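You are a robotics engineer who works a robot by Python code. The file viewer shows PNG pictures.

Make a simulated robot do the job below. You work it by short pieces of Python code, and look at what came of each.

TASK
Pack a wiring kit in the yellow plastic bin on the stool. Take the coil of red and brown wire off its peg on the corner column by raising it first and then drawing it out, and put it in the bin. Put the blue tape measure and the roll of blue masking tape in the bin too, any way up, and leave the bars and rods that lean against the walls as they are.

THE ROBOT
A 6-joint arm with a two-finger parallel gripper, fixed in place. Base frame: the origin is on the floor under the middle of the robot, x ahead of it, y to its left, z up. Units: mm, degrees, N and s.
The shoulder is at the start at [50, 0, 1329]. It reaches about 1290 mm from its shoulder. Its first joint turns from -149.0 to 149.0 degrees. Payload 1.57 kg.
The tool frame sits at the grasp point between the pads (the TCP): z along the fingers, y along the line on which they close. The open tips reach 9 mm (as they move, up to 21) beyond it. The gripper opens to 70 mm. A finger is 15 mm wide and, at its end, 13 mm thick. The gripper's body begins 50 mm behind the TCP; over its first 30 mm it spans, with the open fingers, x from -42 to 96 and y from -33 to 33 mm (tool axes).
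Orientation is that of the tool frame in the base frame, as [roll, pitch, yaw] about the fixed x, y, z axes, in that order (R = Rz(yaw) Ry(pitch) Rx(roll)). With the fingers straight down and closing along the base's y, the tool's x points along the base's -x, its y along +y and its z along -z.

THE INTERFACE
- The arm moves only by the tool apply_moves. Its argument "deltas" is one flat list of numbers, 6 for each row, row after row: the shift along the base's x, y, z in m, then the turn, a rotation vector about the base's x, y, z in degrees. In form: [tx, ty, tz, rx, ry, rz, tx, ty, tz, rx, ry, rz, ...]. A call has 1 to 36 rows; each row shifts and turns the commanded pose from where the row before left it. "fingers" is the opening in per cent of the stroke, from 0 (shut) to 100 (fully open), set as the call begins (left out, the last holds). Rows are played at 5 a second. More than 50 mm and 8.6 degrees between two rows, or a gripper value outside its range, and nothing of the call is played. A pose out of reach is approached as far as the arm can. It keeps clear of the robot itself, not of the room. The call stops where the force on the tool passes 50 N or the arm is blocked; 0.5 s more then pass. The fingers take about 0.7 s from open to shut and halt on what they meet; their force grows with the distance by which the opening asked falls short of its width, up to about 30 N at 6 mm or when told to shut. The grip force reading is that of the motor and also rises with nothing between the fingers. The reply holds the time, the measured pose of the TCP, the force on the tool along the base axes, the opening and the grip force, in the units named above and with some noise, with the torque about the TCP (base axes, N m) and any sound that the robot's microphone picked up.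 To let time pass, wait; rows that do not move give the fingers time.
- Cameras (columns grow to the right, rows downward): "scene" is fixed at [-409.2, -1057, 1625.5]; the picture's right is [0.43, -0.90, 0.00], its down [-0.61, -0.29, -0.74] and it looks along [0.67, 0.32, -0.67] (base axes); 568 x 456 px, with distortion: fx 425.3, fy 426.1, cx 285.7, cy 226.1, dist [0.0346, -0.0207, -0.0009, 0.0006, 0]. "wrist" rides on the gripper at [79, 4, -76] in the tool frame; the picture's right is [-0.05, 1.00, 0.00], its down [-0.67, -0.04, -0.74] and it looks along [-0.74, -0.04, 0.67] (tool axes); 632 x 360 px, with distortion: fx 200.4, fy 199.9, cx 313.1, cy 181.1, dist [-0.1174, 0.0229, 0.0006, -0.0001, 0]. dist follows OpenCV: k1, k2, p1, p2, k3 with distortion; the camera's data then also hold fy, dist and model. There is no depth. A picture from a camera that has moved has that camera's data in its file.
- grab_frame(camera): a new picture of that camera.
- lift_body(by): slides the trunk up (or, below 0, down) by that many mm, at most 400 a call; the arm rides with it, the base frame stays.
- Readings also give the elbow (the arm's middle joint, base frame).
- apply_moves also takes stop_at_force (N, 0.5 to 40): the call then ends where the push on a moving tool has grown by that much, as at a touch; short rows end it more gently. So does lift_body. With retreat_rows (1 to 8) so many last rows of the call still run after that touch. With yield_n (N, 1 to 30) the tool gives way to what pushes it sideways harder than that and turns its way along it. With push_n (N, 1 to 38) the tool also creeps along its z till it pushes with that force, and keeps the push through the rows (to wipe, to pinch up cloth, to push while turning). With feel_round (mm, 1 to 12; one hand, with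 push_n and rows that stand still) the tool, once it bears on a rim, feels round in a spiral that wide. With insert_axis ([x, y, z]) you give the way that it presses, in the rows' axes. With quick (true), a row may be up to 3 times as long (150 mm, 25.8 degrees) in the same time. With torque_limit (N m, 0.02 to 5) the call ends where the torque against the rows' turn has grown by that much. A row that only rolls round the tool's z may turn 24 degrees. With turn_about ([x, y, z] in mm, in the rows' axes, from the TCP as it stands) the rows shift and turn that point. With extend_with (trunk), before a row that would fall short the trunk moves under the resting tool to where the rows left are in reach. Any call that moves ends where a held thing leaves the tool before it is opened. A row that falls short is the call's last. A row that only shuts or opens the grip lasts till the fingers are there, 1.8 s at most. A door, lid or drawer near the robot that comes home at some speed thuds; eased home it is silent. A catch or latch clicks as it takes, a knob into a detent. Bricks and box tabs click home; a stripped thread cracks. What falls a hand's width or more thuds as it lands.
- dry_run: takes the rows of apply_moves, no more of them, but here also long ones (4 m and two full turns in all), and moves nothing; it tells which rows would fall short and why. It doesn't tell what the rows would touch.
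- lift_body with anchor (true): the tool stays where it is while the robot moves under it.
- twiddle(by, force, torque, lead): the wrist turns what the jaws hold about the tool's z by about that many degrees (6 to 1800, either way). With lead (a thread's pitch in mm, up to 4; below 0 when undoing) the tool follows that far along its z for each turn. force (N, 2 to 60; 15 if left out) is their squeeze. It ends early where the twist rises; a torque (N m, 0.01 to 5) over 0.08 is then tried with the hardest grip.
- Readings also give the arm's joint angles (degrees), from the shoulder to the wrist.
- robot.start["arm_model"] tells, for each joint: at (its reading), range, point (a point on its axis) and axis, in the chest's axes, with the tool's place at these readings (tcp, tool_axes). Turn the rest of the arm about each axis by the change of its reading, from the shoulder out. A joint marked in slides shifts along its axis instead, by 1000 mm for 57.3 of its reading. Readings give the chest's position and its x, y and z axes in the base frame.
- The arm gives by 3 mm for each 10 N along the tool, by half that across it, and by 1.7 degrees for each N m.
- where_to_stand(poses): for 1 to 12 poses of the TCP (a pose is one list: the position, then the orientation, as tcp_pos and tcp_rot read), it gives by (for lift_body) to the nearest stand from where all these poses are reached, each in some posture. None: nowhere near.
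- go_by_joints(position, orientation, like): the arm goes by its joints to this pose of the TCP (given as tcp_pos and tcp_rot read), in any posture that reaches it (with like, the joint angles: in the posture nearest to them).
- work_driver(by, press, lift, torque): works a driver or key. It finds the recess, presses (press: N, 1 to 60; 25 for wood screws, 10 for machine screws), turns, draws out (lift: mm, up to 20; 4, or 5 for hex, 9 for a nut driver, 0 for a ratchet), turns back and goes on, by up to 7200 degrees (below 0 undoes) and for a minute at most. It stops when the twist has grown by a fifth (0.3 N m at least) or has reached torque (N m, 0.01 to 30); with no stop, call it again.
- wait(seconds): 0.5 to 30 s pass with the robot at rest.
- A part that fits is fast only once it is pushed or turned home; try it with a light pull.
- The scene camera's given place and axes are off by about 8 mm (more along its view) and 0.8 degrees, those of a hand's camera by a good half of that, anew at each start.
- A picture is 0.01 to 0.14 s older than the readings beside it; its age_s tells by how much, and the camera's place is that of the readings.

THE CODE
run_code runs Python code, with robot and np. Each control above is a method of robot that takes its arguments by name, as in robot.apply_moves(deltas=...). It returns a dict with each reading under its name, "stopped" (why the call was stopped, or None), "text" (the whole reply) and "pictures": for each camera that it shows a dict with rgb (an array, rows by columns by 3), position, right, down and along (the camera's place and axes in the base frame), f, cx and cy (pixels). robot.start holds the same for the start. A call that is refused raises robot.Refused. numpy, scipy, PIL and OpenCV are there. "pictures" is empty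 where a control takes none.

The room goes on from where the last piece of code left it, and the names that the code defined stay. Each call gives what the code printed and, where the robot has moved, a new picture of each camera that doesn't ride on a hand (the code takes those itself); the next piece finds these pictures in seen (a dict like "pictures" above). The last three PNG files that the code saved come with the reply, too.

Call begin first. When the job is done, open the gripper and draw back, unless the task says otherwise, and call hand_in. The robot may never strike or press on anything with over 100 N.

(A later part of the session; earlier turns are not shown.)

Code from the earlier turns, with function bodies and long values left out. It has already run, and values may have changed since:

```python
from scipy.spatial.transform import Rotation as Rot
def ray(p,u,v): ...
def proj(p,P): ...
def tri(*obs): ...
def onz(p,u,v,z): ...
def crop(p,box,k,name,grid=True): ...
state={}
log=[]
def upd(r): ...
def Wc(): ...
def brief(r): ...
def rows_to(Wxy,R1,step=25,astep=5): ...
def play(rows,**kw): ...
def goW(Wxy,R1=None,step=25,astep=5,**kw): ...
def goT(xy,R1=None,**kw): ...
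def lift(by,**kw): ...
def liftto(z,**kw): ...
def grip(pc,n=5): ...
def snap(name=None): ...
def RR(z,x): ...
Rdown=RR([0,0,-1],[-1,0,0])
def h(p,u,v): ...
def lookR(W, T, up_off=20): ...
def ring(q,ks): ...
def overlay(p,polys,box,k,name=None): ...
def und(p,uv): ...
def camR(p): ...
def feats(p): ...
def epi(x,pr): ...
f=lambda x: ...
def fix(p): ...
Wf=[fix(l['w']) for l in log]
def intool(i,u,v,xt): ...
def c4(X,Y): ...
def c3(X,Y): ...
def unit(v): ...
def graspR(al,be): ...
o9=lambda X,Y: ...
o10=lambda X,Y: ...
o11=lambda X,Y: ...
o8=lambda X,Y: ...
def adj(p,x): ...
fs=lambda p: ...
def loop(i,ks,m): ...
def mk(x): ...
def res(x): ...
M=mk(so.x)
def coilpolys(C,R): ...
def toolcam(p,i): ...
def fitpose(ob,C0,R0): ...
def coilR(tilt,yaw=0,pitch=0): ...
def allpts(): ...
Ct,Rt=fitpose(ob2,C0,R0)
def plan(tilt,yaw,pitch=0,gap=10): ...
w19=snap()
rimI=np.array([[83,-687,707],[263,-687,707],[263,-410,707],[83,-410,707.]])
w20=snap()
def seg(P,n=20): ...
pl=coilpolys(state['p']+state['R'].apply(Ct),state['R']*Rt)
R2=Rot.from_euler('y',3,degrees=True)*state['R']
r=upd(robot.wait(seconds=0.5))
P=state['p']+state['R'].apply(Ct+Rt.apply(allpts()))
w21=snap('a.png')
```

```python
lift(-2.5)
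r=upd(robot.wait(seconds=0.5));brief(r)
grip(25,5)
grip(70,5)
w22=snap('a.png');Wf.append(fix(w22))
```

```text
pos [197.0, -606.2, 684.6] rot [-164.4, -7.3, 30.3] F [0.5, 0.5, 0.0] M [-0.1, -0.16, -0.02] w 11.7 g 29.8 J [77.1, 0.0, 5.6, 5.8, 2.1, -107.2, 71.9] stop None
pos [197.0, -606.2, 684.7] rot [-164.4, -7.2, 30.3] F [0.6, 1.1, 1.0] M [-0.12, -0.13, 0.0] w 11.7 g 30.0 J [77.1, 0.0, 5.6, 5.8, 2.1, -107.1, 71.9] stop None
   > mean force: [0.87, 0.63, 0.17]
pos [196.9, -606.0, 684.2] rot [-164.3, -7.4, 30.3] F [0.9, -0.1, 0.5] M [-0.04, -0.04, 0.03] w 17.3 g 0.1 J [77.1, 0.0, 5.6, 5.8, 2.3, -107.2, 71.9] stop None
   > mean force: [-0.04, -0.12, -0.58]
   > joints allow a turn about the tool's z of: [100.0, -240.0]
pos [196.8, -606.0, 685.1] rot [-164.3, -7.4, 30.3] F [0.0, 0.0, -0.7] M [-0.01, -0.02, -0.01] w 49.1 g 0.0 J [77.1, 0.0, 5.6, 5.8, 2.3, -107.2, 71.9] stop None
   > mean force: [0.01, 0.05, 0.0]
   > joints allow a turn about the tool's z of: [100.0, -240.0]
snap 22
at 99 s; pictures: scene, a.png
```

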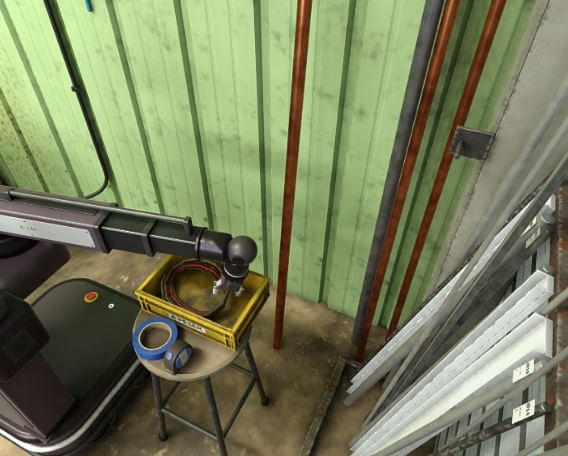

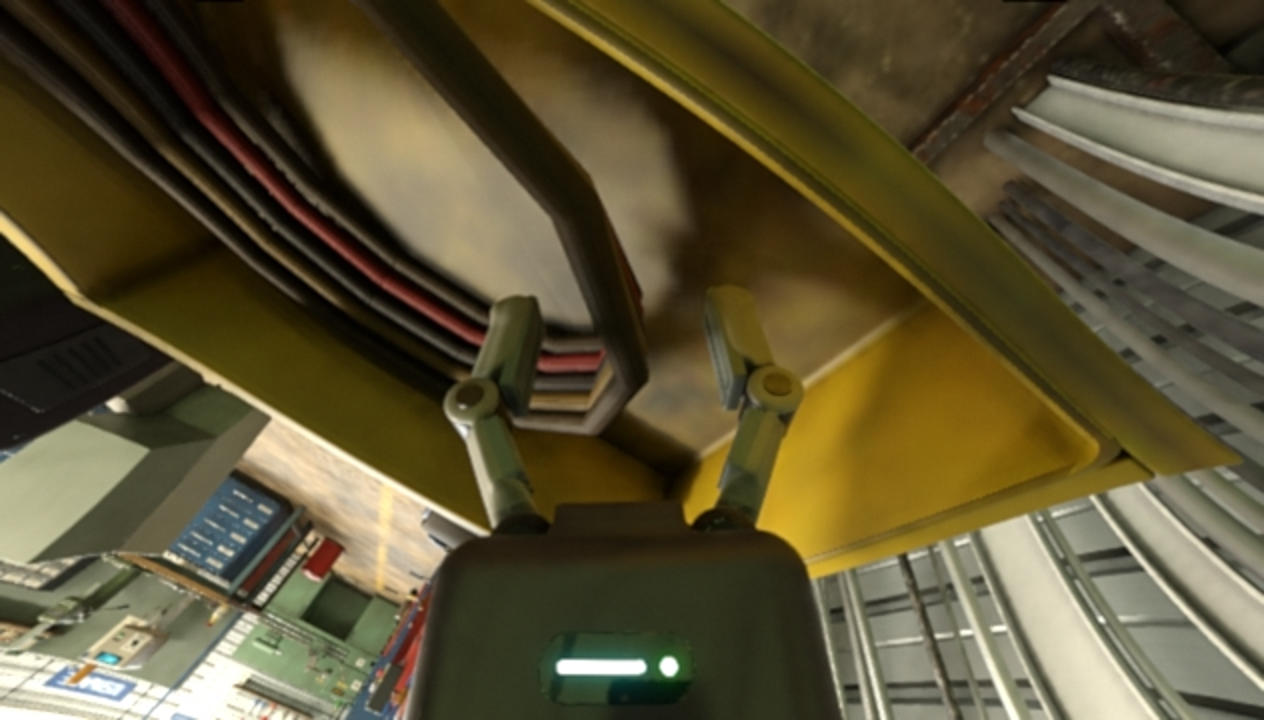

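```python
lift(45,stop_at_force=3)
lift(130)
goT([110,-590],Rot.from_euler('y',20,degrees=True)*Rdown,step=20,astep=7,fingers=100)
w23=snap('a.png');Wf.append(fix(w23))
goT([-15,-586],Rdown)
liftto(790)
w24=snap('b.png');Wf.append(fix(w24))
```

```text
pos [194.9, -606.6, 728.8] rot [-164.2, -7.5, 30.3] F [0.5, 0.0, 0.2] M [0.03, 0.0, 0.02] w 49.1 g 0.1 J [77.1, 0.0, 5.6, 5.8, 2.3, -107.2, 71.9] stop None
pos [195.5, -607.1, 859.6] rot [-164.3, -7.3, 30.3] F [0.3, 0.3, 1.0] M [0.03, 0.01, 0.01] w 49.1 g 0.0 J [77.1, 0.0, 5.6, 5.8, 2.2, -107.2, 71.9] stop None
pos [109.8, -590.7, 862.2] rot [-180.0, -20.1, 180.0] F [-0.1, -0.9, -0.2] M [0.0, 0.0, -0.02] w 69.9 g 0.0 J [78.1, 0.0, 3.5, 3.6, -19.7, -94.1, -78.8] stop None
   > joints allow a turn about the tool's z of: [250.0, -90.0]
snap 23
pos [-14.6, -585.3, 851.8] rot [-179.9, 0.2, -179.9] F [1.3, -0.1, 0.0] M [0.0, 0.0, -0.02] w 69.9 g 0.0 J [96.3, 0.0, 3.1, 3.2, 0.1, -90.0, -96.4] stop None
   > joints allow a turn about the tool's z of: [260.0, -70.0]
pos [-13.8, -585.9, 788.7] rot [-179.9, 0.1, -180.0] F [-0.2, -0.1, -0.5] M [-0.02, 0.0, -0.02] w 69.9 g 0.1 J [96.3, 0.0, 3.1, 3.2, 0.0, -89.9, -96.4] stop None
snap 24
at 112 s; pictures: scene, a.png, b.png
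```

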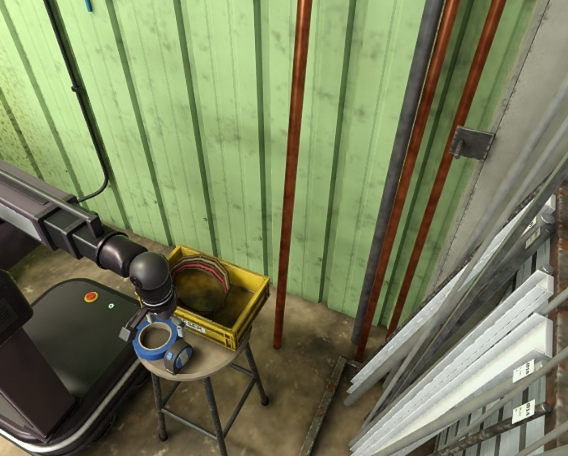

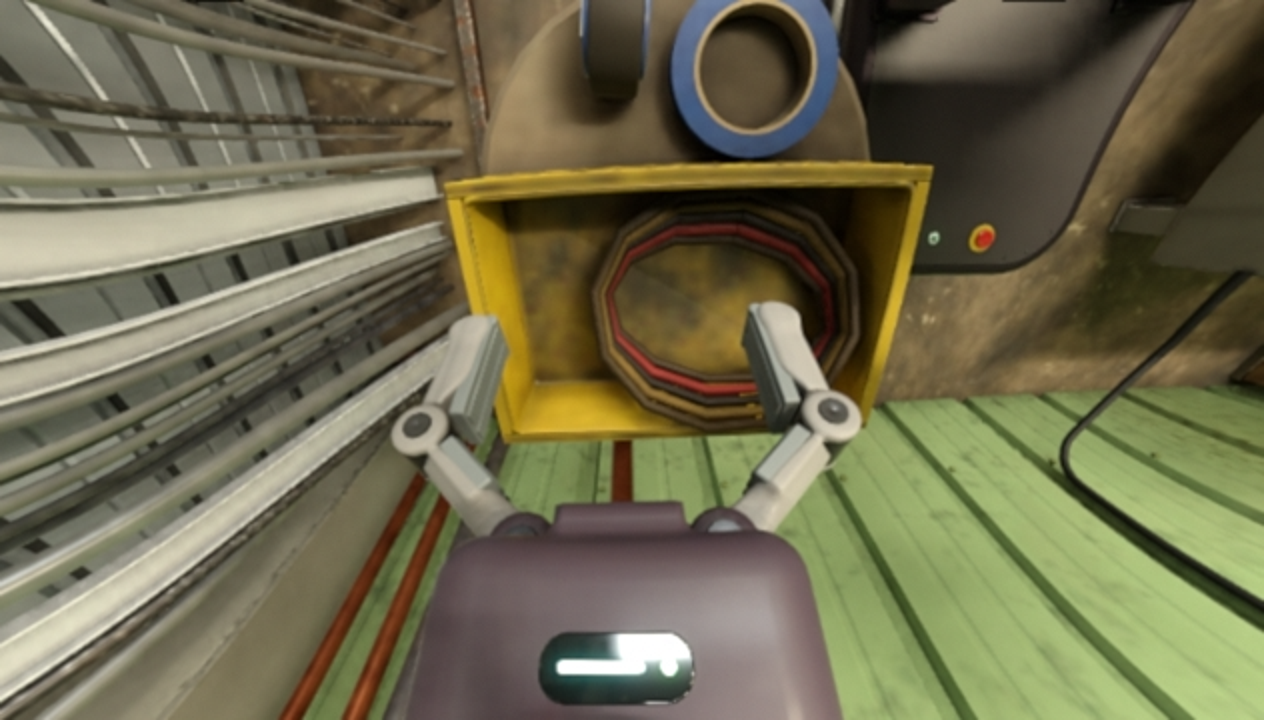

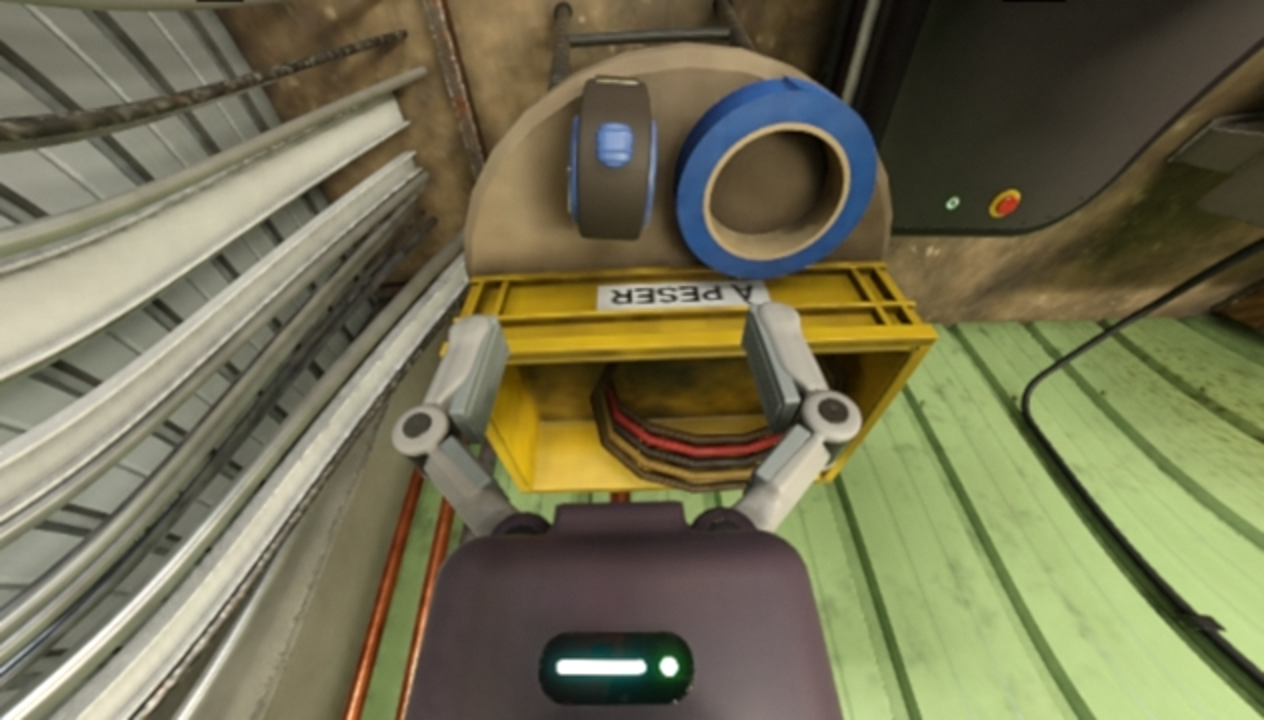

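```python
print('button',tri(h(Wf[24],615,143),h(Wf[2],643,156),h(Wf[3],560,52),h(Wf[4],789,89)))
for z in (655,665,675): print(z,[onz(*h(Wf[24],u,v),z) for u,v in [(568,180),(657,170)]],[onz(*h(Wf[23],u,v),z) for u,v in [(581,30),(650,25)]],[onz(Wf[2],u,v,z) for u,v in [(306.5,92),(332.5,91)]])
print('hook',[onz(*h(Wf[24],u,v),633) for u,v in [(584,80),(646,80)]])
print('back',[onz(*h(Wf[23],u,v),z) for u,v in [(592,98),(637,98)] for z in (640,660)])
print('top',[onz(*h(Wf[24],u,v),690) for u,v in [(581,237),(638,238)]])
print('roll core',[onz(*h(Wf[23],u,v),654) for u,v in [(694,70),(819,62),(753,135),(672,70),(839,62),(748,159)]])
print('roll',tri(h(Wf[24],777,192),h(Wf[23],756,67),h(Wf[2],740,209),h(Wf[4],863,154)))
print('rim',[onz(*h(Wf[23],u,v),707) for u,v in [(444,183),(933,167),(504,443)]])
print('coil',[onz(*h(Wf[23],u,v),z) for u,v,z in [(591,293,690),(602,355,702),(620,230,677),(665,203,668),(861,275,685)]])
crop(w24,(270,25,350,135),9,'a.png')
```

```text
button (array([ -32.2, -586.1,  687.1]), [1.8, 1.1, 0.7, 1.3])
655 [array([  -4.5, -614.8,  655. ]), array([  -7.2, -567.5,  655. ])] [array([ -13. , -612.3,  655. ]), array([ -13.3, -568.4,  655. ])] [array([ -10.9, -611.6,  655. ]), array([ -10.5, -565.7,  655. ])]
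665 [array([  -8.9, -613.2,  665. ]), array([ -11.4, -568.1,  665. ])] [array([ -10.6, -611.4,  665. ]), array([ -10.9, -569. ,  665. ])] [array([ -10.8, -611.2,  665. ]), array([ -10.4, -566.5,  665. ])]
675 [array([ -13.2, -611.6,  675. ]), array([ -15.6, -568.8,  675. ])] [array([  -8.2, -610.5,  675. ]), array([  -8.5, -569.6,  675. ])] [array([ -10.7, -610.8,  675. ]), array([ -10.3, -567.3,  675. ])]
hook [array([ -47.3, -602.6,  633. ]), array([ -45.5, -571.4,  633. ])]
back [array([  25.7, -609.6,  640. ]), array([  27.9, -608.1,  660. ]), array([  27.5, -578.2,  640. ]), array([  29.6, -578.7,  660. ])]
top [array([   9.7, -607.2,  690. ]), array([  12. , -579.1,  690. ])]
roll core [array([  13.5, -540.4,  654. ]), array([   9.4, -457. ,  654. ]), array([  54.6, -499.1,  654. ]), array([  13. , -554.9,  654. ]), array([   9.2, -443.2,  654. ]), array([  70.4, -501.7,  654. ])]
roll (array([  12.6, -496.8,  646.6]), [1.3, 1.4, 2.3, 0.7])
rim [array([  71.4, -698.4,  707. ]), array([  72.9, -398.6,  707. ]), array([ 273.4, -700.4,  707. ])]
coil [array([ 153.2, -617.1,  690. ]), array([ 197.1, -612.1,  702. ]), array([ 112.7, -594.3,  677. ]), array([  97.1, -562.2,  668. ]), array([ 148.8, -419.8,  685. ])]
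at 112 s; pictures: a.png
```

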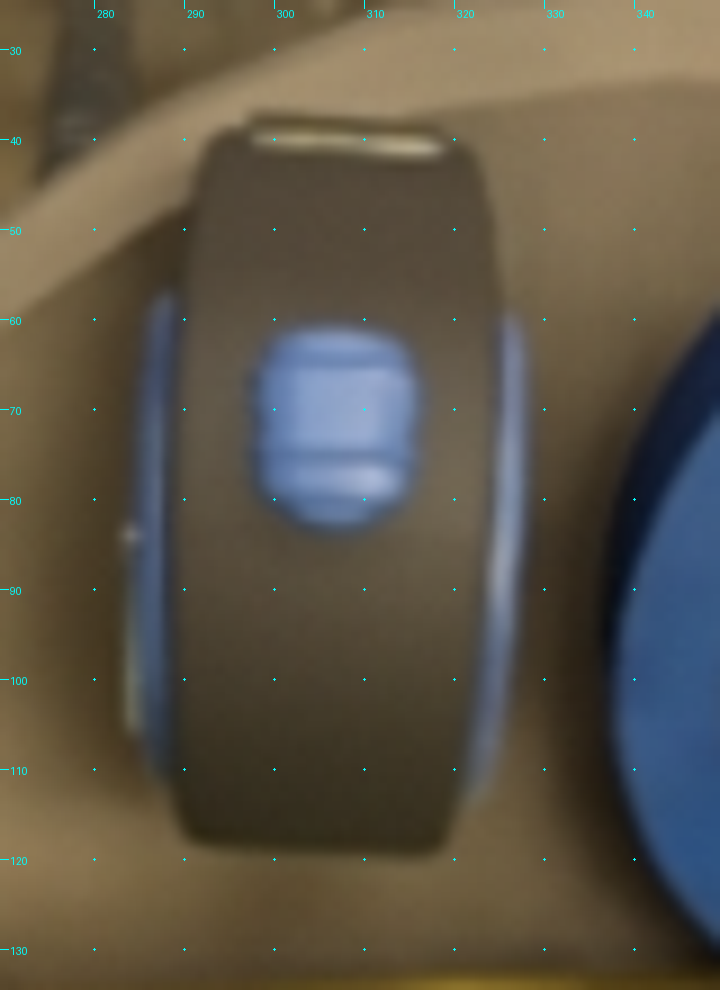

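```python
Cb=log[22]['p']+log[22]['R'].apply(Ct);Rb=log[22]['R']*Rt
pl=coilpolys(Cb,Rb)
overlay(Wf[23],pl,(280,85,450,230),6,'a.png');overlay(Wf[24],pl,(280,160,450,260),6,'b.png');overlay(fs(log[24]['s']),pl,(130,235,280,345),7,'c.png');
print((Cb+Rb.apply(loop(0,range(12),M))).round())
```

```text
[[  89. -498.  662.]
 [  90. -549.  662.]
 [ 114. -592.  669.]
 [ 153. -615.  681.]
 [ 198. -611.  695.]
 [ 236. -582.  707.]
 [ 258. -536.  714.]
 [ 256. -484.  714.]
 [ 233. -441.  707.]
 [ 193. -419.  695.]
 [ 149. -422.  681.]
 [ 110. -451.  669.]]
at 112 s; pictures: a.png, b.png, c.png
```

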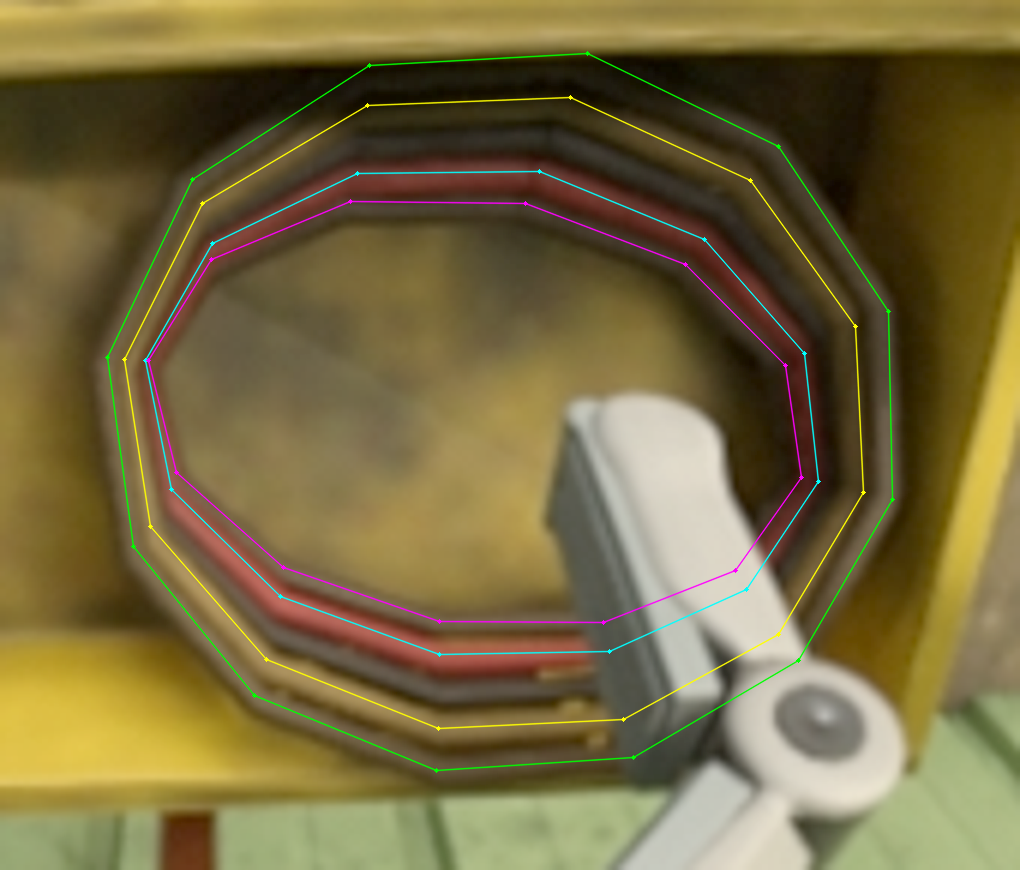

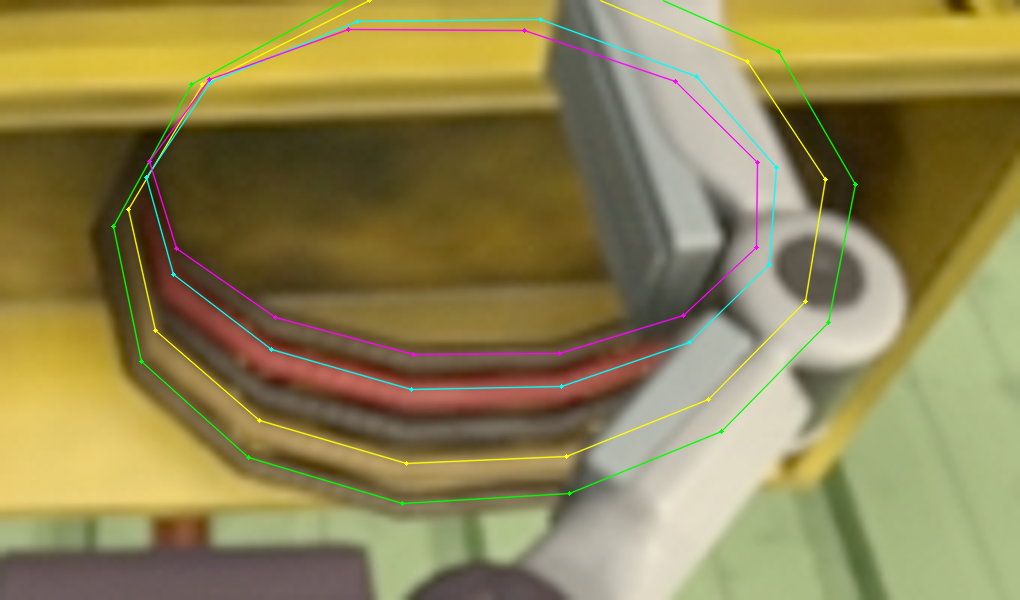

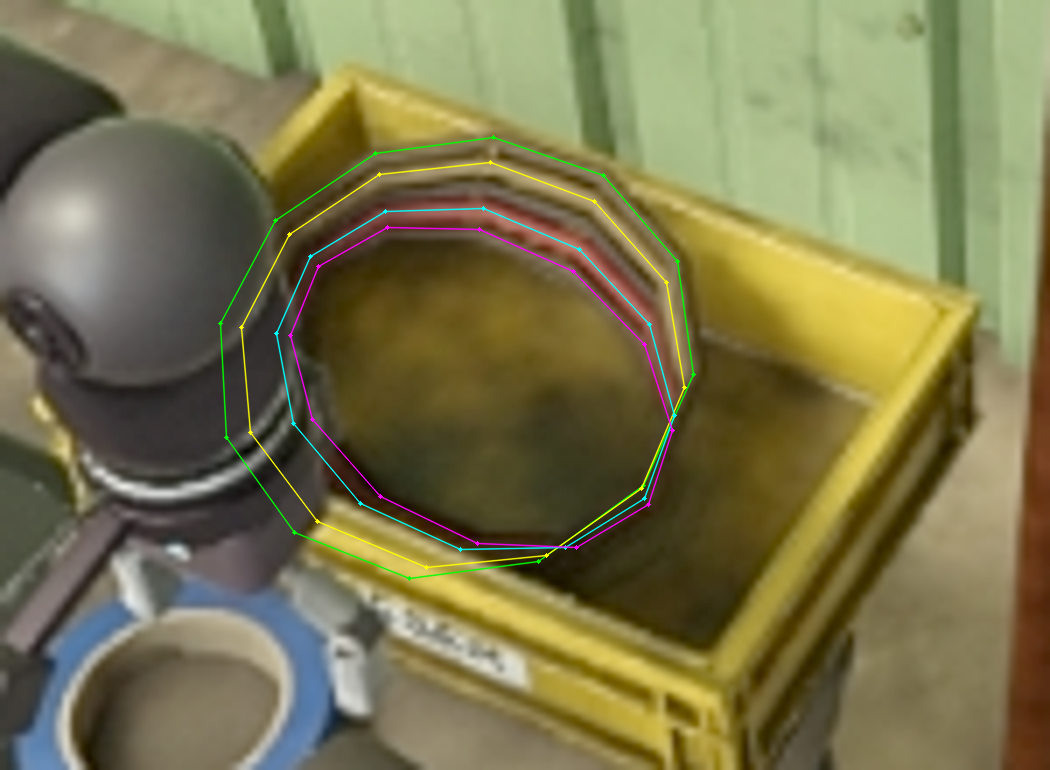

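```python
print('tip at 43.7',intool(12,180+372/4-.5,20+503/4-.5,7.5),intool(12,180+680/4-.5,20+493/4-.5,7.5),'knuckle',intool(12,180+812/4-.5,20+683/4-.5,7.5),intool(12,180+866/4-.5,20+700/4-.5,7.5))
Rm=Rot.from_euler('z',-4.5,degrees=True)*Rdown
goT([-9,-590],Rm,step=5)
liftto(725)
goT([-9,-590],Rm,step=5)
liftto(686,stop_at_force=3)
w25=snap('a.png');Wf.append(fix(w25))
crop(log[25]['s'],(120,290,220,390),8,'b.png')
```

```text
tip at 43.7 [  7.5 -21.9  16.2] [ 7.5 23.4 15.1] knuckle [  7.5  34.1 -20.7] [  7.5  39.7 -23.5]
pos [-9.5, -588.5, 789.2] rot [-180.0, 0.0, 175.4] F [-0.4, -0.2, -0.2] M [0.0, -0.01, -0.01] w 69.9 g 0.0 J [95.8, 0.0, 3.1, 3.3, 0.0, -90.0, -91.2] stop None
   > joints allow a turn about the tool's z of: [260.0, -80.0]
pos [-9.5, -590.2, 724.5] rot [-180.0, 0.0, 175.5] F [0.3, -0.5, 0.0] M [0.02, -0.01, 0.02] w 69.9 g 0.0 J [95.8, 0.0, 3.2, 3.3, 0.0, -90.0, -91.3] stop None
pos [-9.0, -590.9, 724.4] rot [-179.9, 0.0, 175.5] F [-0.9, 0.2, -0.8] M [0.0, -0.01, 0.0] w 69.9 g 0.1 J [95.7, 0.0, 3.2, 3.3, 0.0, -89.9, -91.2] stop None
   > joints allow a turn about the tool's z of: [260.0, -80.0]
pos [-10.6, -589.0, 686.2] rot [-180.0, 0.0, 175.5] F [0.8, 0.2, -0.2] M [0.01, -0.02, 0.04] w 69.9 g 0.1 J [95.8, 0.0, 3.1, 3.3, 0.0, -89.9, -91.3] stop None
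snap 25
at 117 s; pictures: scene, a.png, b.png
```

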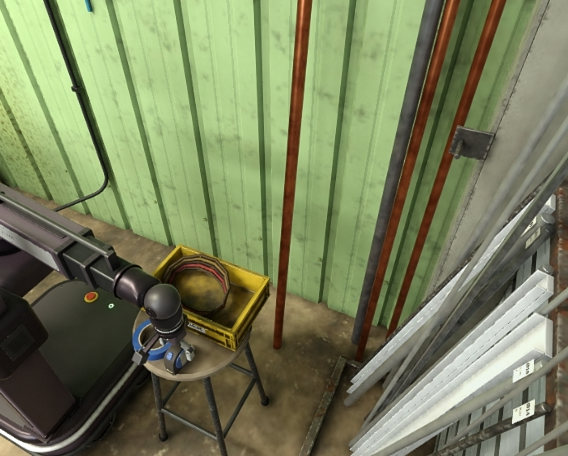

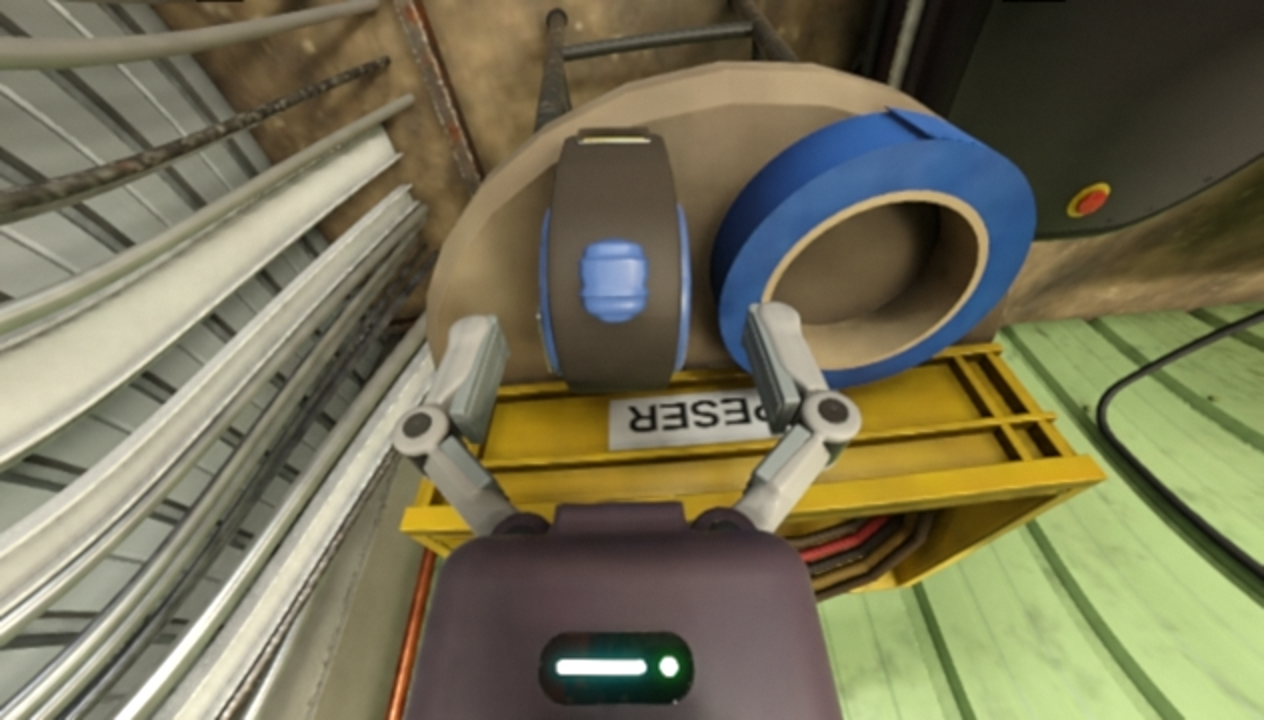

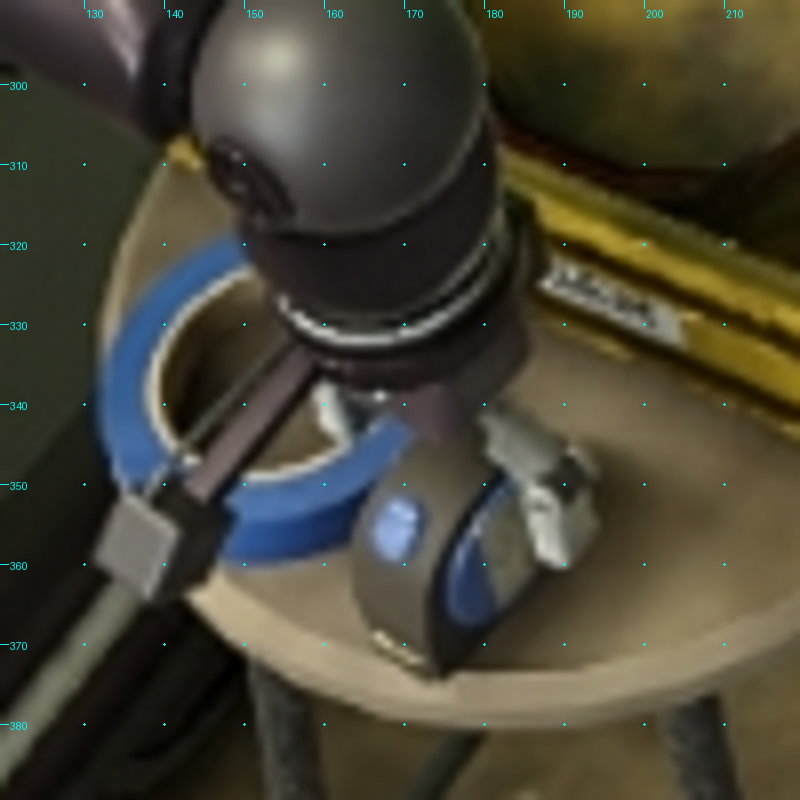

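```python
goT([-10,-591],Rm,step=5)
grip(70,3)
grip(0,5)
pM=state['p'].copy()
lift(20,stop_at_force=10)
r=upd(robot.wait(seconds=0.5));brief(r)
lift(90)
w26=snap('a.png');Wf.append(fix(w26))
```

```text
pos [-8.4, -592.0, 686.6] rot [-180.0, 0.0, 175.5] F [-1.0, -0.2, -0.5] M [0.01, -0.02, 0.02] w 69.9 g 0.2 J [95.7, 0.0, 3.2, 3.3, 0.0, -90.0, -91.2] stop None
   > joints allow a turn about the tool's z of: [260.0, -80.0]
pos [-8.6, -592.0, 686.6] rot [-180.0, 0.0, 175.5] F [-0.8, -0.3, -1.0] M [0.03, 0.01, 0.01] w 48.9 g 0.1 J [95.7, 0.0, 3.2, 3.3, 0.0, -90.0, -91.2] stop None
   > mean force: [0.01, -0.12, -0.07]
   > joints allow a turn about the tool's z of: [260.0, -80.0]
pos [-8.0, -591.5, 686.7] rot [-180.0, 0.1, 175.5] F [-0.3, -0.5, 4.1] M [-0.01, -0.02, 0.02] w 32.5 g 29.8 J [95.6, 0.0, 3.2, 3.3, 0.0, -90.0, -91.1] stop None
   > mean force: [0.44, -0.33, 2.86]
   > joints allow a turn about the tool's z of: [260.0, -80.0]
pos [-8.1, -591.2, 707.3] rot [-180.0, 0.1, 175.5] F [0.1, 0.5, -2.3] M [-0.01, 0.0, -0.01] w 32.5 g 29.8 J [95.7, 0.0, 3.2, 3.3, 0.1, -90.0, -91.2] stop None
pos [-8.0, -591.2, 707.1] rot [-180.0, 0.1, 175.5] F [-0.3, 0.1, -2.8] M [0.03, 0.01, -0.02] w 32.5 g 30.1 J [95.7, 0.0, 3.2, 3.3, 0.1, -90.0, -91.2] stop None
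   > mean force: [-0.1, -0.13, -2.6]
pos [-8.8, -592.1, 797.9] rot [-180.0, 0.1, 175.5] F [0.7, 0.7, -2.9] M [-0.01, -0.02, 0.02] w 32.5 g 29.9 J [95.7, 0.0, 3.2, 3.3, 0.1, -90.0, -91.2] stop None
snap 26
at 124 s; pictures: scene, a.png
```

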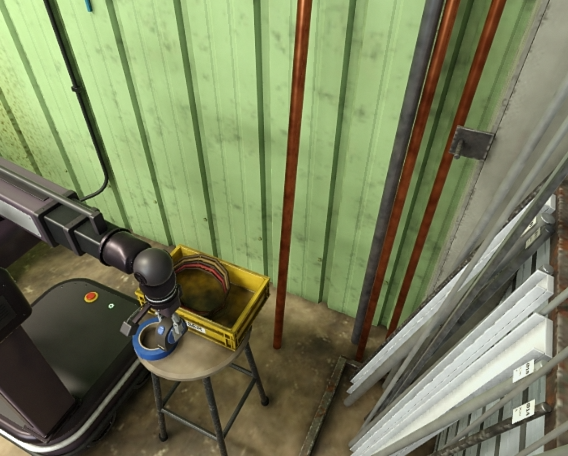

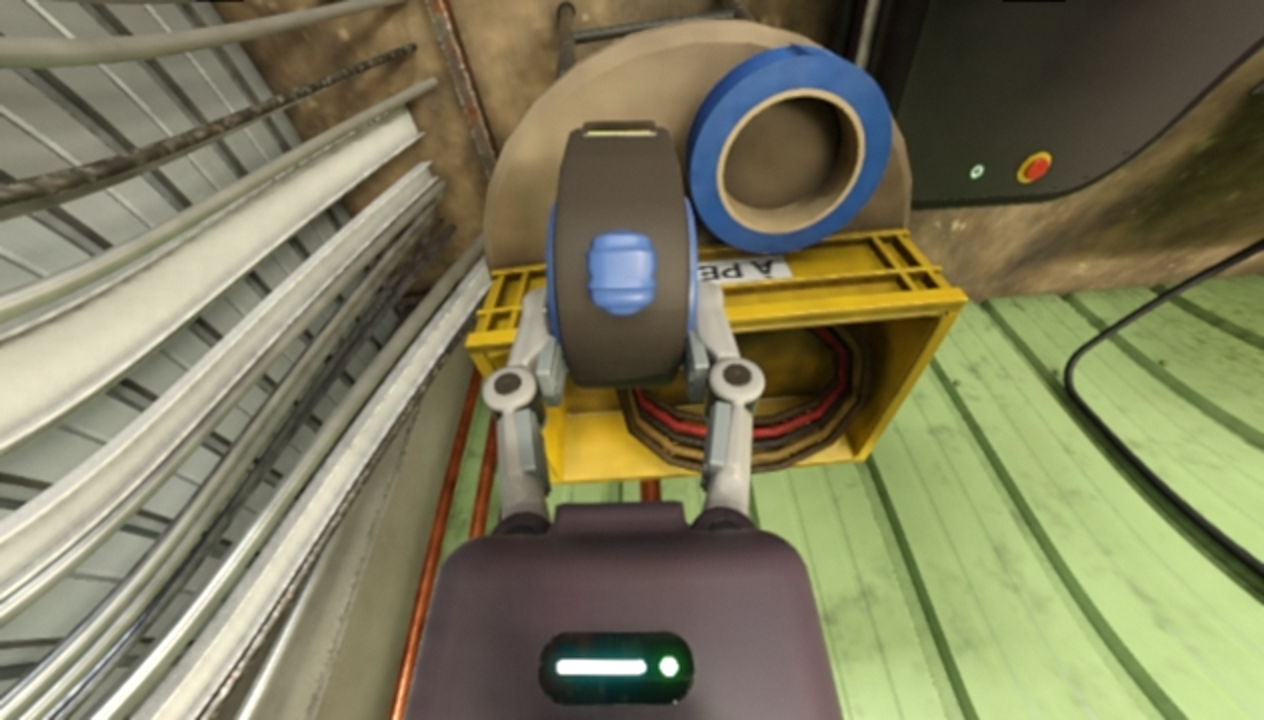

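```python
goT([131,-645],Rdown,step=15)
liftto(770)
goT([131,-645],Rdown,step=5)
liftto(735,stop_at_force=2.5)
w27=snap('a.png');Wf.append(fix(w27))
crop(log[27]['s'],(150,240,280,360),7,'b.png')
```

```text
pos [131.8, -644.6, 797.3] rot [-179.8, -0.1, 179.8] F [-0.4, -0.2, -2.8] M [-0.02, -0.01, 0.0] w 32.5 g 30.1 J [82.7, 0.0, 4.8, 4.9, -0.2, -89.8, -82.4] stop None
   > joints allow a turn about the tool's z of: [250.0, -90.0]
pos [131.3, -645.1, 770.7] rot [-179.8, 0.0, 179.8] F [-0.1, 0.1, -2.4] M [-0.02, -0.03, -0.01] w 32.5 g 30.1 J [82.7, 0.0, 4.8, 4.9, -0.2, -89.8, -82.5] stop None
pos [131.1, -644.1, 770.4] rot [179.8, -0.3, -179.8] F [0.4, 0.0, -2.1] M [0.04, -0.02, -0.05] w 32.5 g 30.3 J [82.7, 0.0, 4.8, 4.9, -0.2, -90.2, -83.0] stop None
   > joints allow a turn about the tool's z of: [250.0, -90.0]
pos [131.4, -643.6, 734.8] rot [179.9, -0.2, -179.9] F [0.5, 0.3, -2.7] M [0.01, -0.01, 0.02] w 32.5 g 30.0 J [82.7, 0.0, 4.8, 4.9, -0.2, -90.1, -82.9] stop None
snap 27
at 131 s; pictures: scene, a.png, b.png
```

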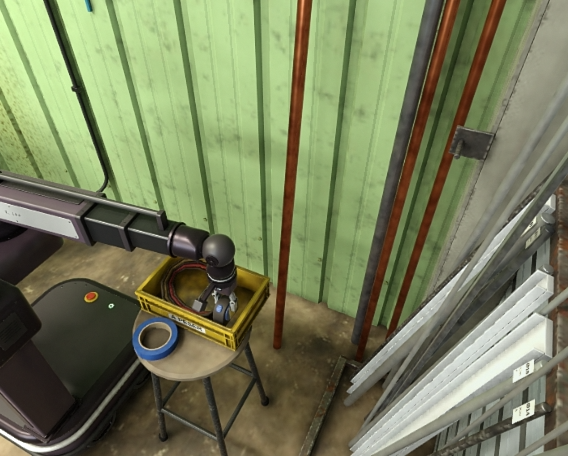

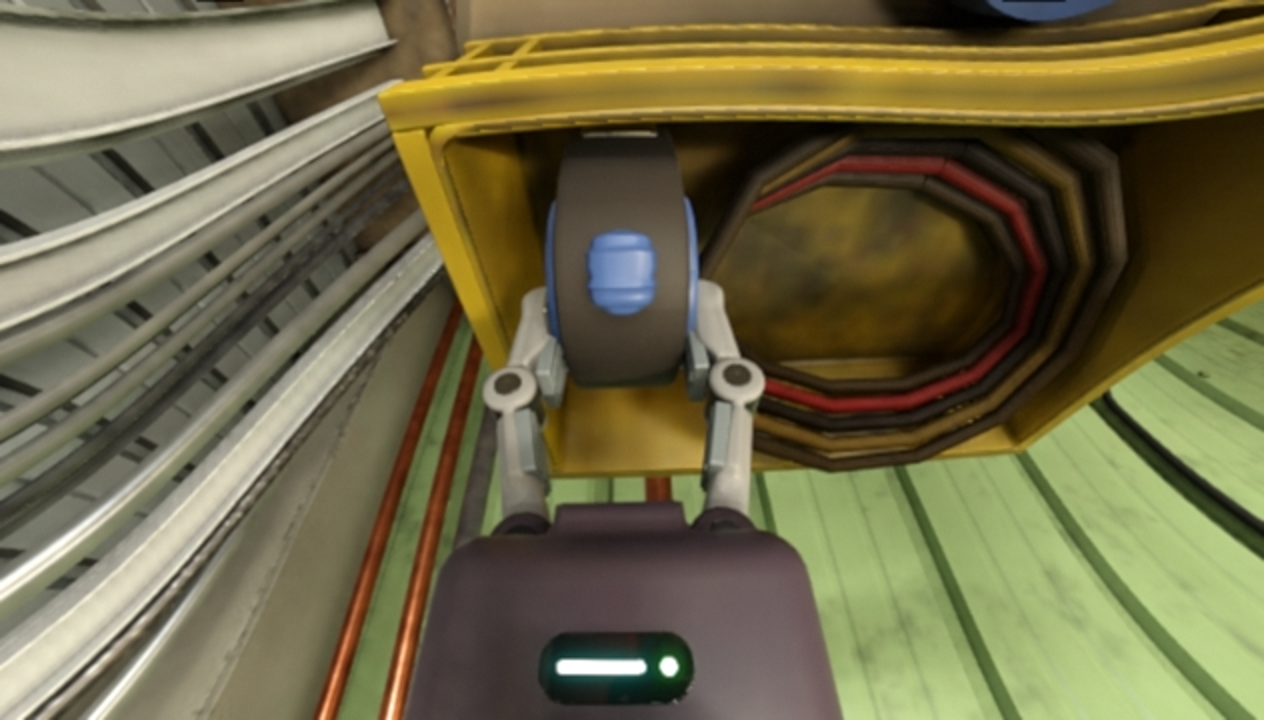

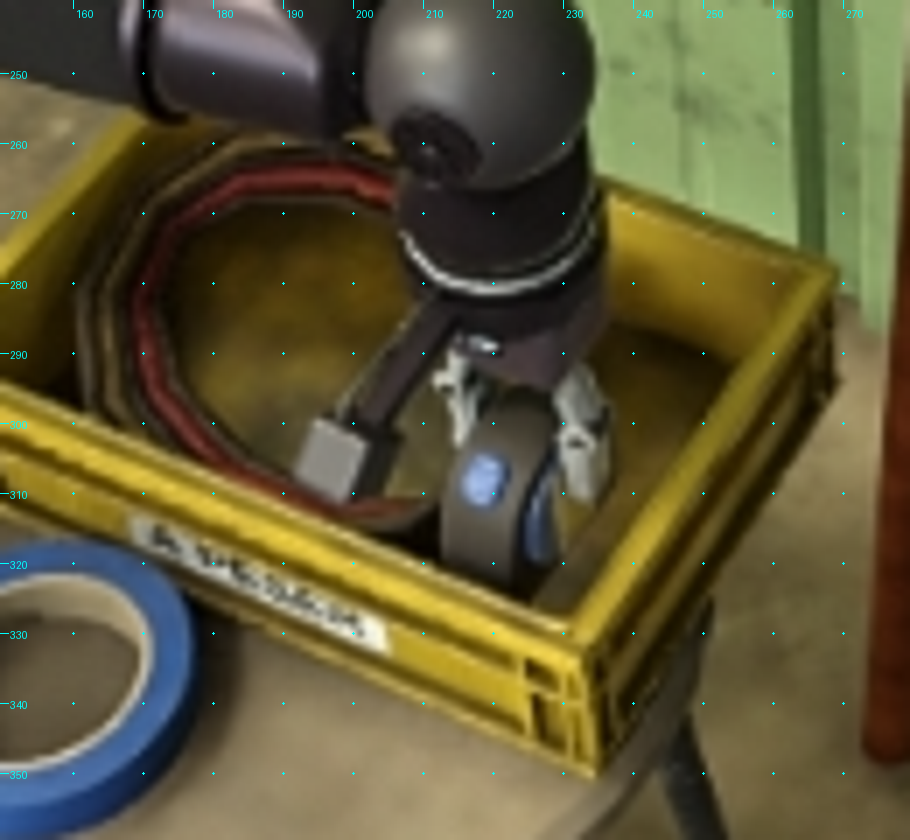

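```python
play([[-0.002,-0.0025,0,0,0,0]])
liftto(682,stop_at_force=2.5)
r=upd(robot.wait(seconds=0.5));brief(r)
w28=snap('a.png');Wf.append(fix(w28))
```

```text
pos [129.4, -647.5, 734.9] rot [179.9, -0.2, -179.9] F [-0.1, 0.6, -2.2] M [0.02, -0.01, 0.02] w 32.5 g 29.6 J [82.9, 0.0, 4.9, 5.0, -0.2, -90.1, -83.1] stop None
   > joints allow a turn about the tool's z of: [250.0, -90.0]
pos [129.7, -646.2, 692.0] rot [179.9, -0.2, -179.8] F [-0.8, 0.5, -1.9] M [-0.02, -0.05, -0.01] w 32.2 g 29.9 J [82.9, 0.0, 4.9, 5.0, -0.2, -90.1, -83.1] stop the force on the tool changed by as much as was asked; the commanded pose is now the measured one
   > stopped: the force on the tool changed by as much as was asked; the commanded pose is now the measured one
pos [129.8, -646.5, 691.9] rot [179.9, -0.2, -179.9] F [0.2, -0.3, -3.0] M [0.01, -0.01, 0.04] w 32.2 g 29.8 J [82.9, 0.0, 4.9, 5.0, -0.2, -90.1, -83.1] stop None
   > mean force: [-0.04, 0.3, -2.65]
snap 28
at 135 s; pictures: scene, a.png
```

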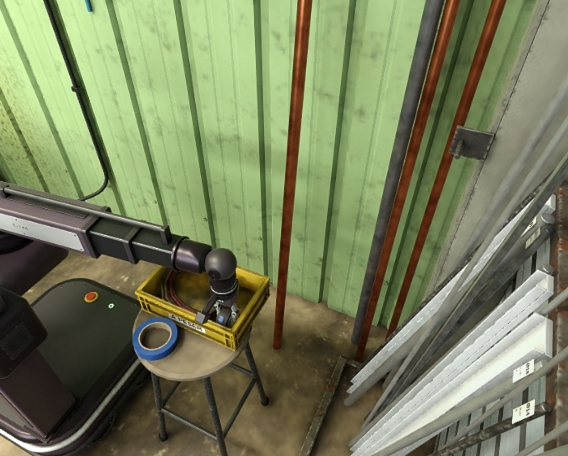

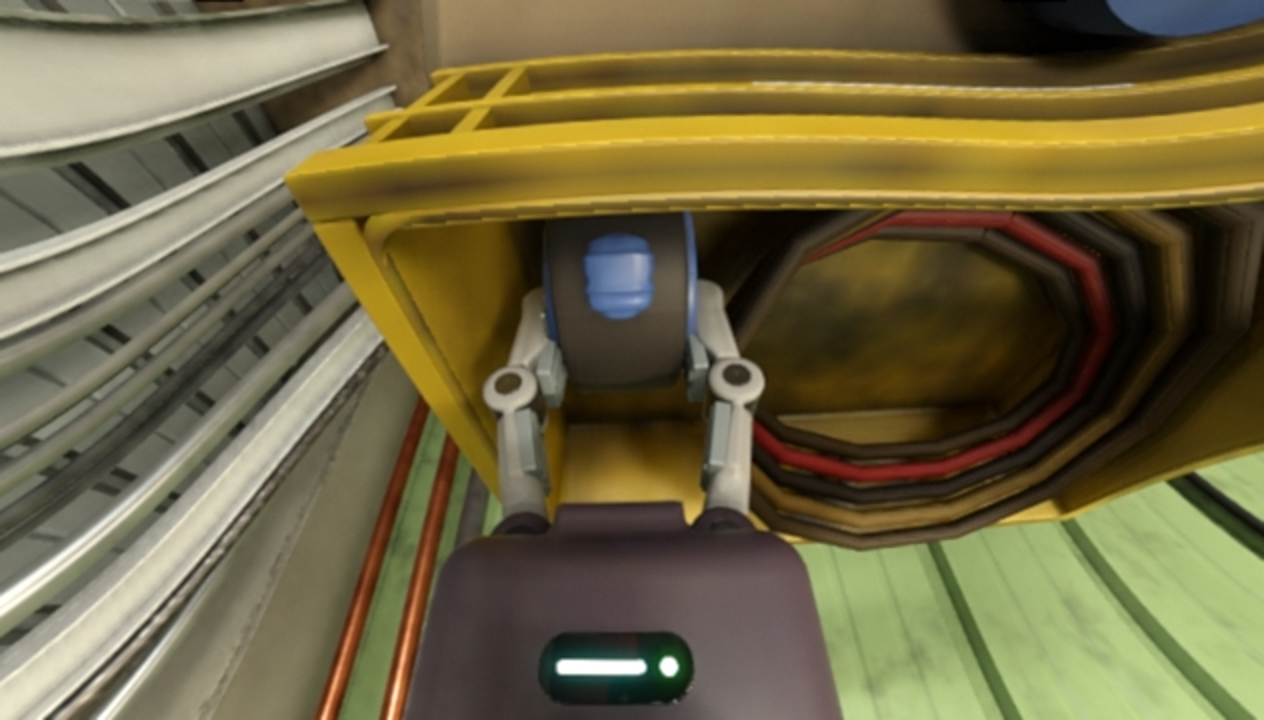

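```python
lift(-1.5)
r=upd(robot.wait(seconds=0.5));brief(r)
grip(60,5)
lift(45,stop_at_force=2.5)
r=upd(robot.wait(seconds=0.5));brief(r)
w29=snap('a.png');Wf.append(fix(w29))
```

```text
pos [129.7, -647.5, 691.1] rot [179.9, -0.2, -179.9] F [0.4, 0.0, -2.4] M [0.0, 0.01, 0.01] w 32.2 g 29.9 J [82.9, 0.0, 4.9, 5.0, -0.2, -90.1, -83.1] stop None
pos [129.7, -647.5, 691.2] rot [179.9, -0.2, -179.9] F [0.3, 0.1, -2.4] M [-0.01, -0.04, 0.0] w 32.2 g 29.6 J [82.9, 0.0, 4.9, 5.0, -0.2, -90.1, -83.1] stop None
   > mean force: [-0.26, 0.06, -2.51]
pos [128.8, -646.3, 690.2] rot [179.9, -0.2, -179.9] F [0.0, -0.4, -0.2] M [0.02, 0.03, 0.0] w 41.8 g 0.0 J [83.0, 0.0, 4.9, 5.0, -0.2, -90.1, -83.1] stop None
   > mean force: [0.09, 0.15, -0.3]
   > joints allow a turn about the tool's z of: [250.0, -90.0]
pos [128.6, -647.9, 734.7] rot [179.9, -0.2, -179.9] F [0.9, 0.3, 0.8] M [0.01, -0.01, 0.0] w 41.8 g 0.1 J [82.9, 0.0, 4.9, 5.0, -0.2, -90.1, -83.1] stop None
pos [128.6, -647.9, 734.7] rot [179.9, -0.2, -179.9] F [-0.5, 0.0, -0.6] M [0.0, 0.02, -0.02] w 41.8 g 0.1 J [82.9, 0.0, 4.9, 5.0, -0.2, -90.1, -83.1] stop None
   > mean force: [0.08, 0.1, -0.04]
snap 29
at 142 s; pictures: scene, a.png
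```

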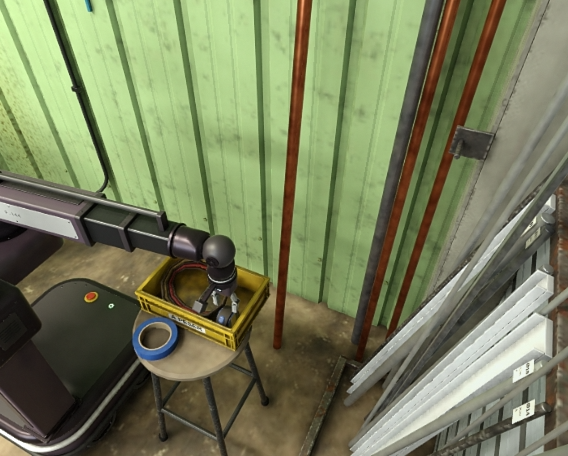

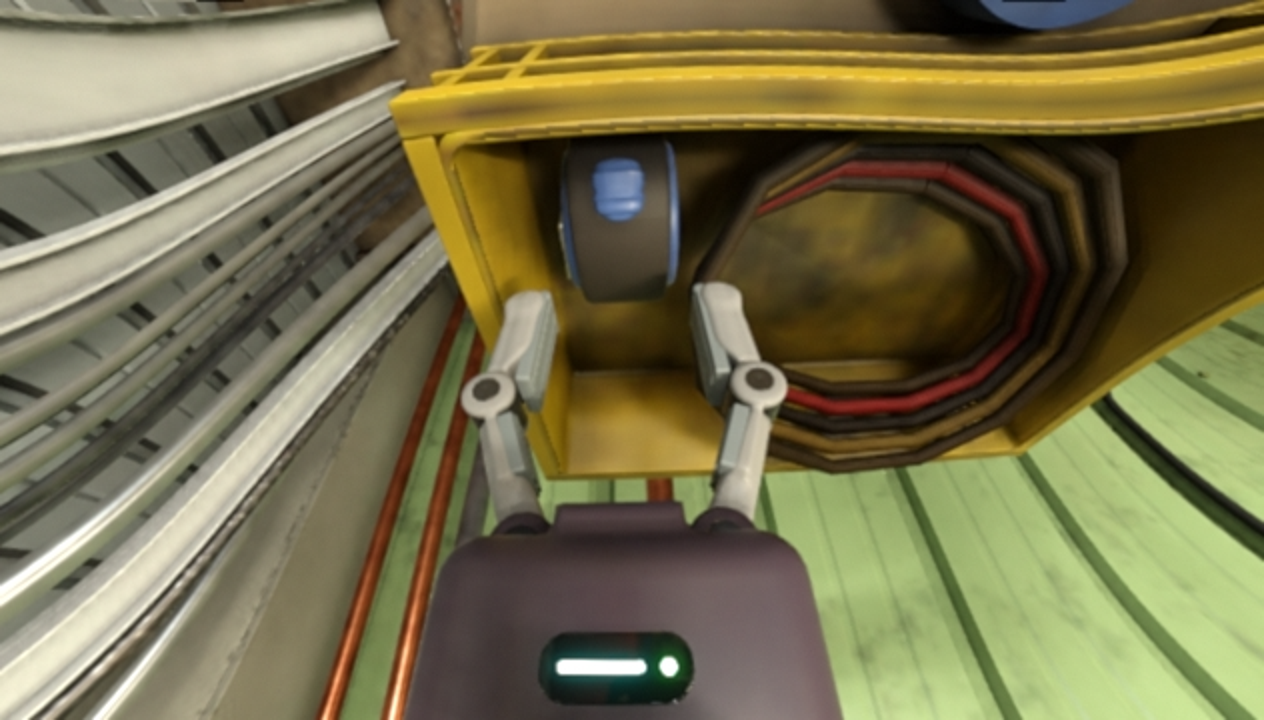

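```python
liftto(800)
goT([40,-570],Rot.from_euler('z',-110,degrees=True)*Rdown,step=20,astep=8)
Rr=RR([0,0,-1],[1,-1,0])
Cr=np.array([12.5,-498.5,654])
Gr=Cr+47*Rr.as_matrix()[:,1]
goT(Gr,Rr,step=20,astep=8,fingers=62)
liftto(720)
goT(Gr,Rr,step=5)
w30=snap();Wf.append(fix(w30))
def circ(C,r,R=Rot.identity()):
    a=np.linspace(0,2*np.pi,36,endpoint=False);return C+R.apply(np.c_[r*np.cos(a),r*np.sin(a),0*a])
overlay(Wf[30],[(circ(Cr,56),(0,255,0)),(circ(Cr,38),(0,255,0)),(np.array([state['p'],[*state['p'][:2],654]]),(255,0,0))],(150,0,470,270),3,'a.png');
```

```text
pos [128.7, -646.3, 799.5] rot [179.9, -0.2, -179.9] F [-0.3, 0.0, 0.0] M [-0.02, 0.02, 0.01] w 41.8 g 0.2 J [82.9, 0.0, 4.9, 5.0, -0.2, -90.1, -83.1] stop None
pos [40.5, -569.6, 801.0] rot [179.9, -0.1, 70.1] F [-0.3, 0.2, -0.3] M [0.01, -0.01, -0.02] w 41.8 g 0.1 J [90.9, 0.0, 2.5, 2.6, 0.0, -90.1, 19.0] stop None
   > joints allow a turn about the tool's z of: [150.0, -190.0]
pos [-20.3, -533.3, 800.0] rot [-179.7, -0.1, -45.0] F [-0.1, -0.7, 0.1] M [-0.02, -0.02, 0.02] w 43.1 g 0.0 J [97.6, 0.0, 1.6, 1.7, 0.3, -90.2, 127.4] stop None
   > joints allow a turn about the tool's z of: [40.0, -300.0]
pos [-19.4, -532.7, 719.2] rot [-179.7, -0.1, -44.8] F [-0.1, -0.1, 0.8] M [-0.03, 0.05, 0.0] w 43.1 g 0.1 J [97.6, 0.0, 1.6, 1.7, 0.3, -90.2, 127.2] stop None
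pos [-22.0, -531.9, 720.2] rot [179.9, 0.1, -45.4] F [0.7, 0.5, 0.0] M [0.0, 0.0, 0.0] w 43.1 g 0.0 J [97.6, 0.0, 1.6, 1.7, -0.2, -89.9, 127.8] stop None
   > joints allow a turn about the tool's z of: [40.0, -300.0]
snap 30
at 151 s; pictures: scene, a.png
```

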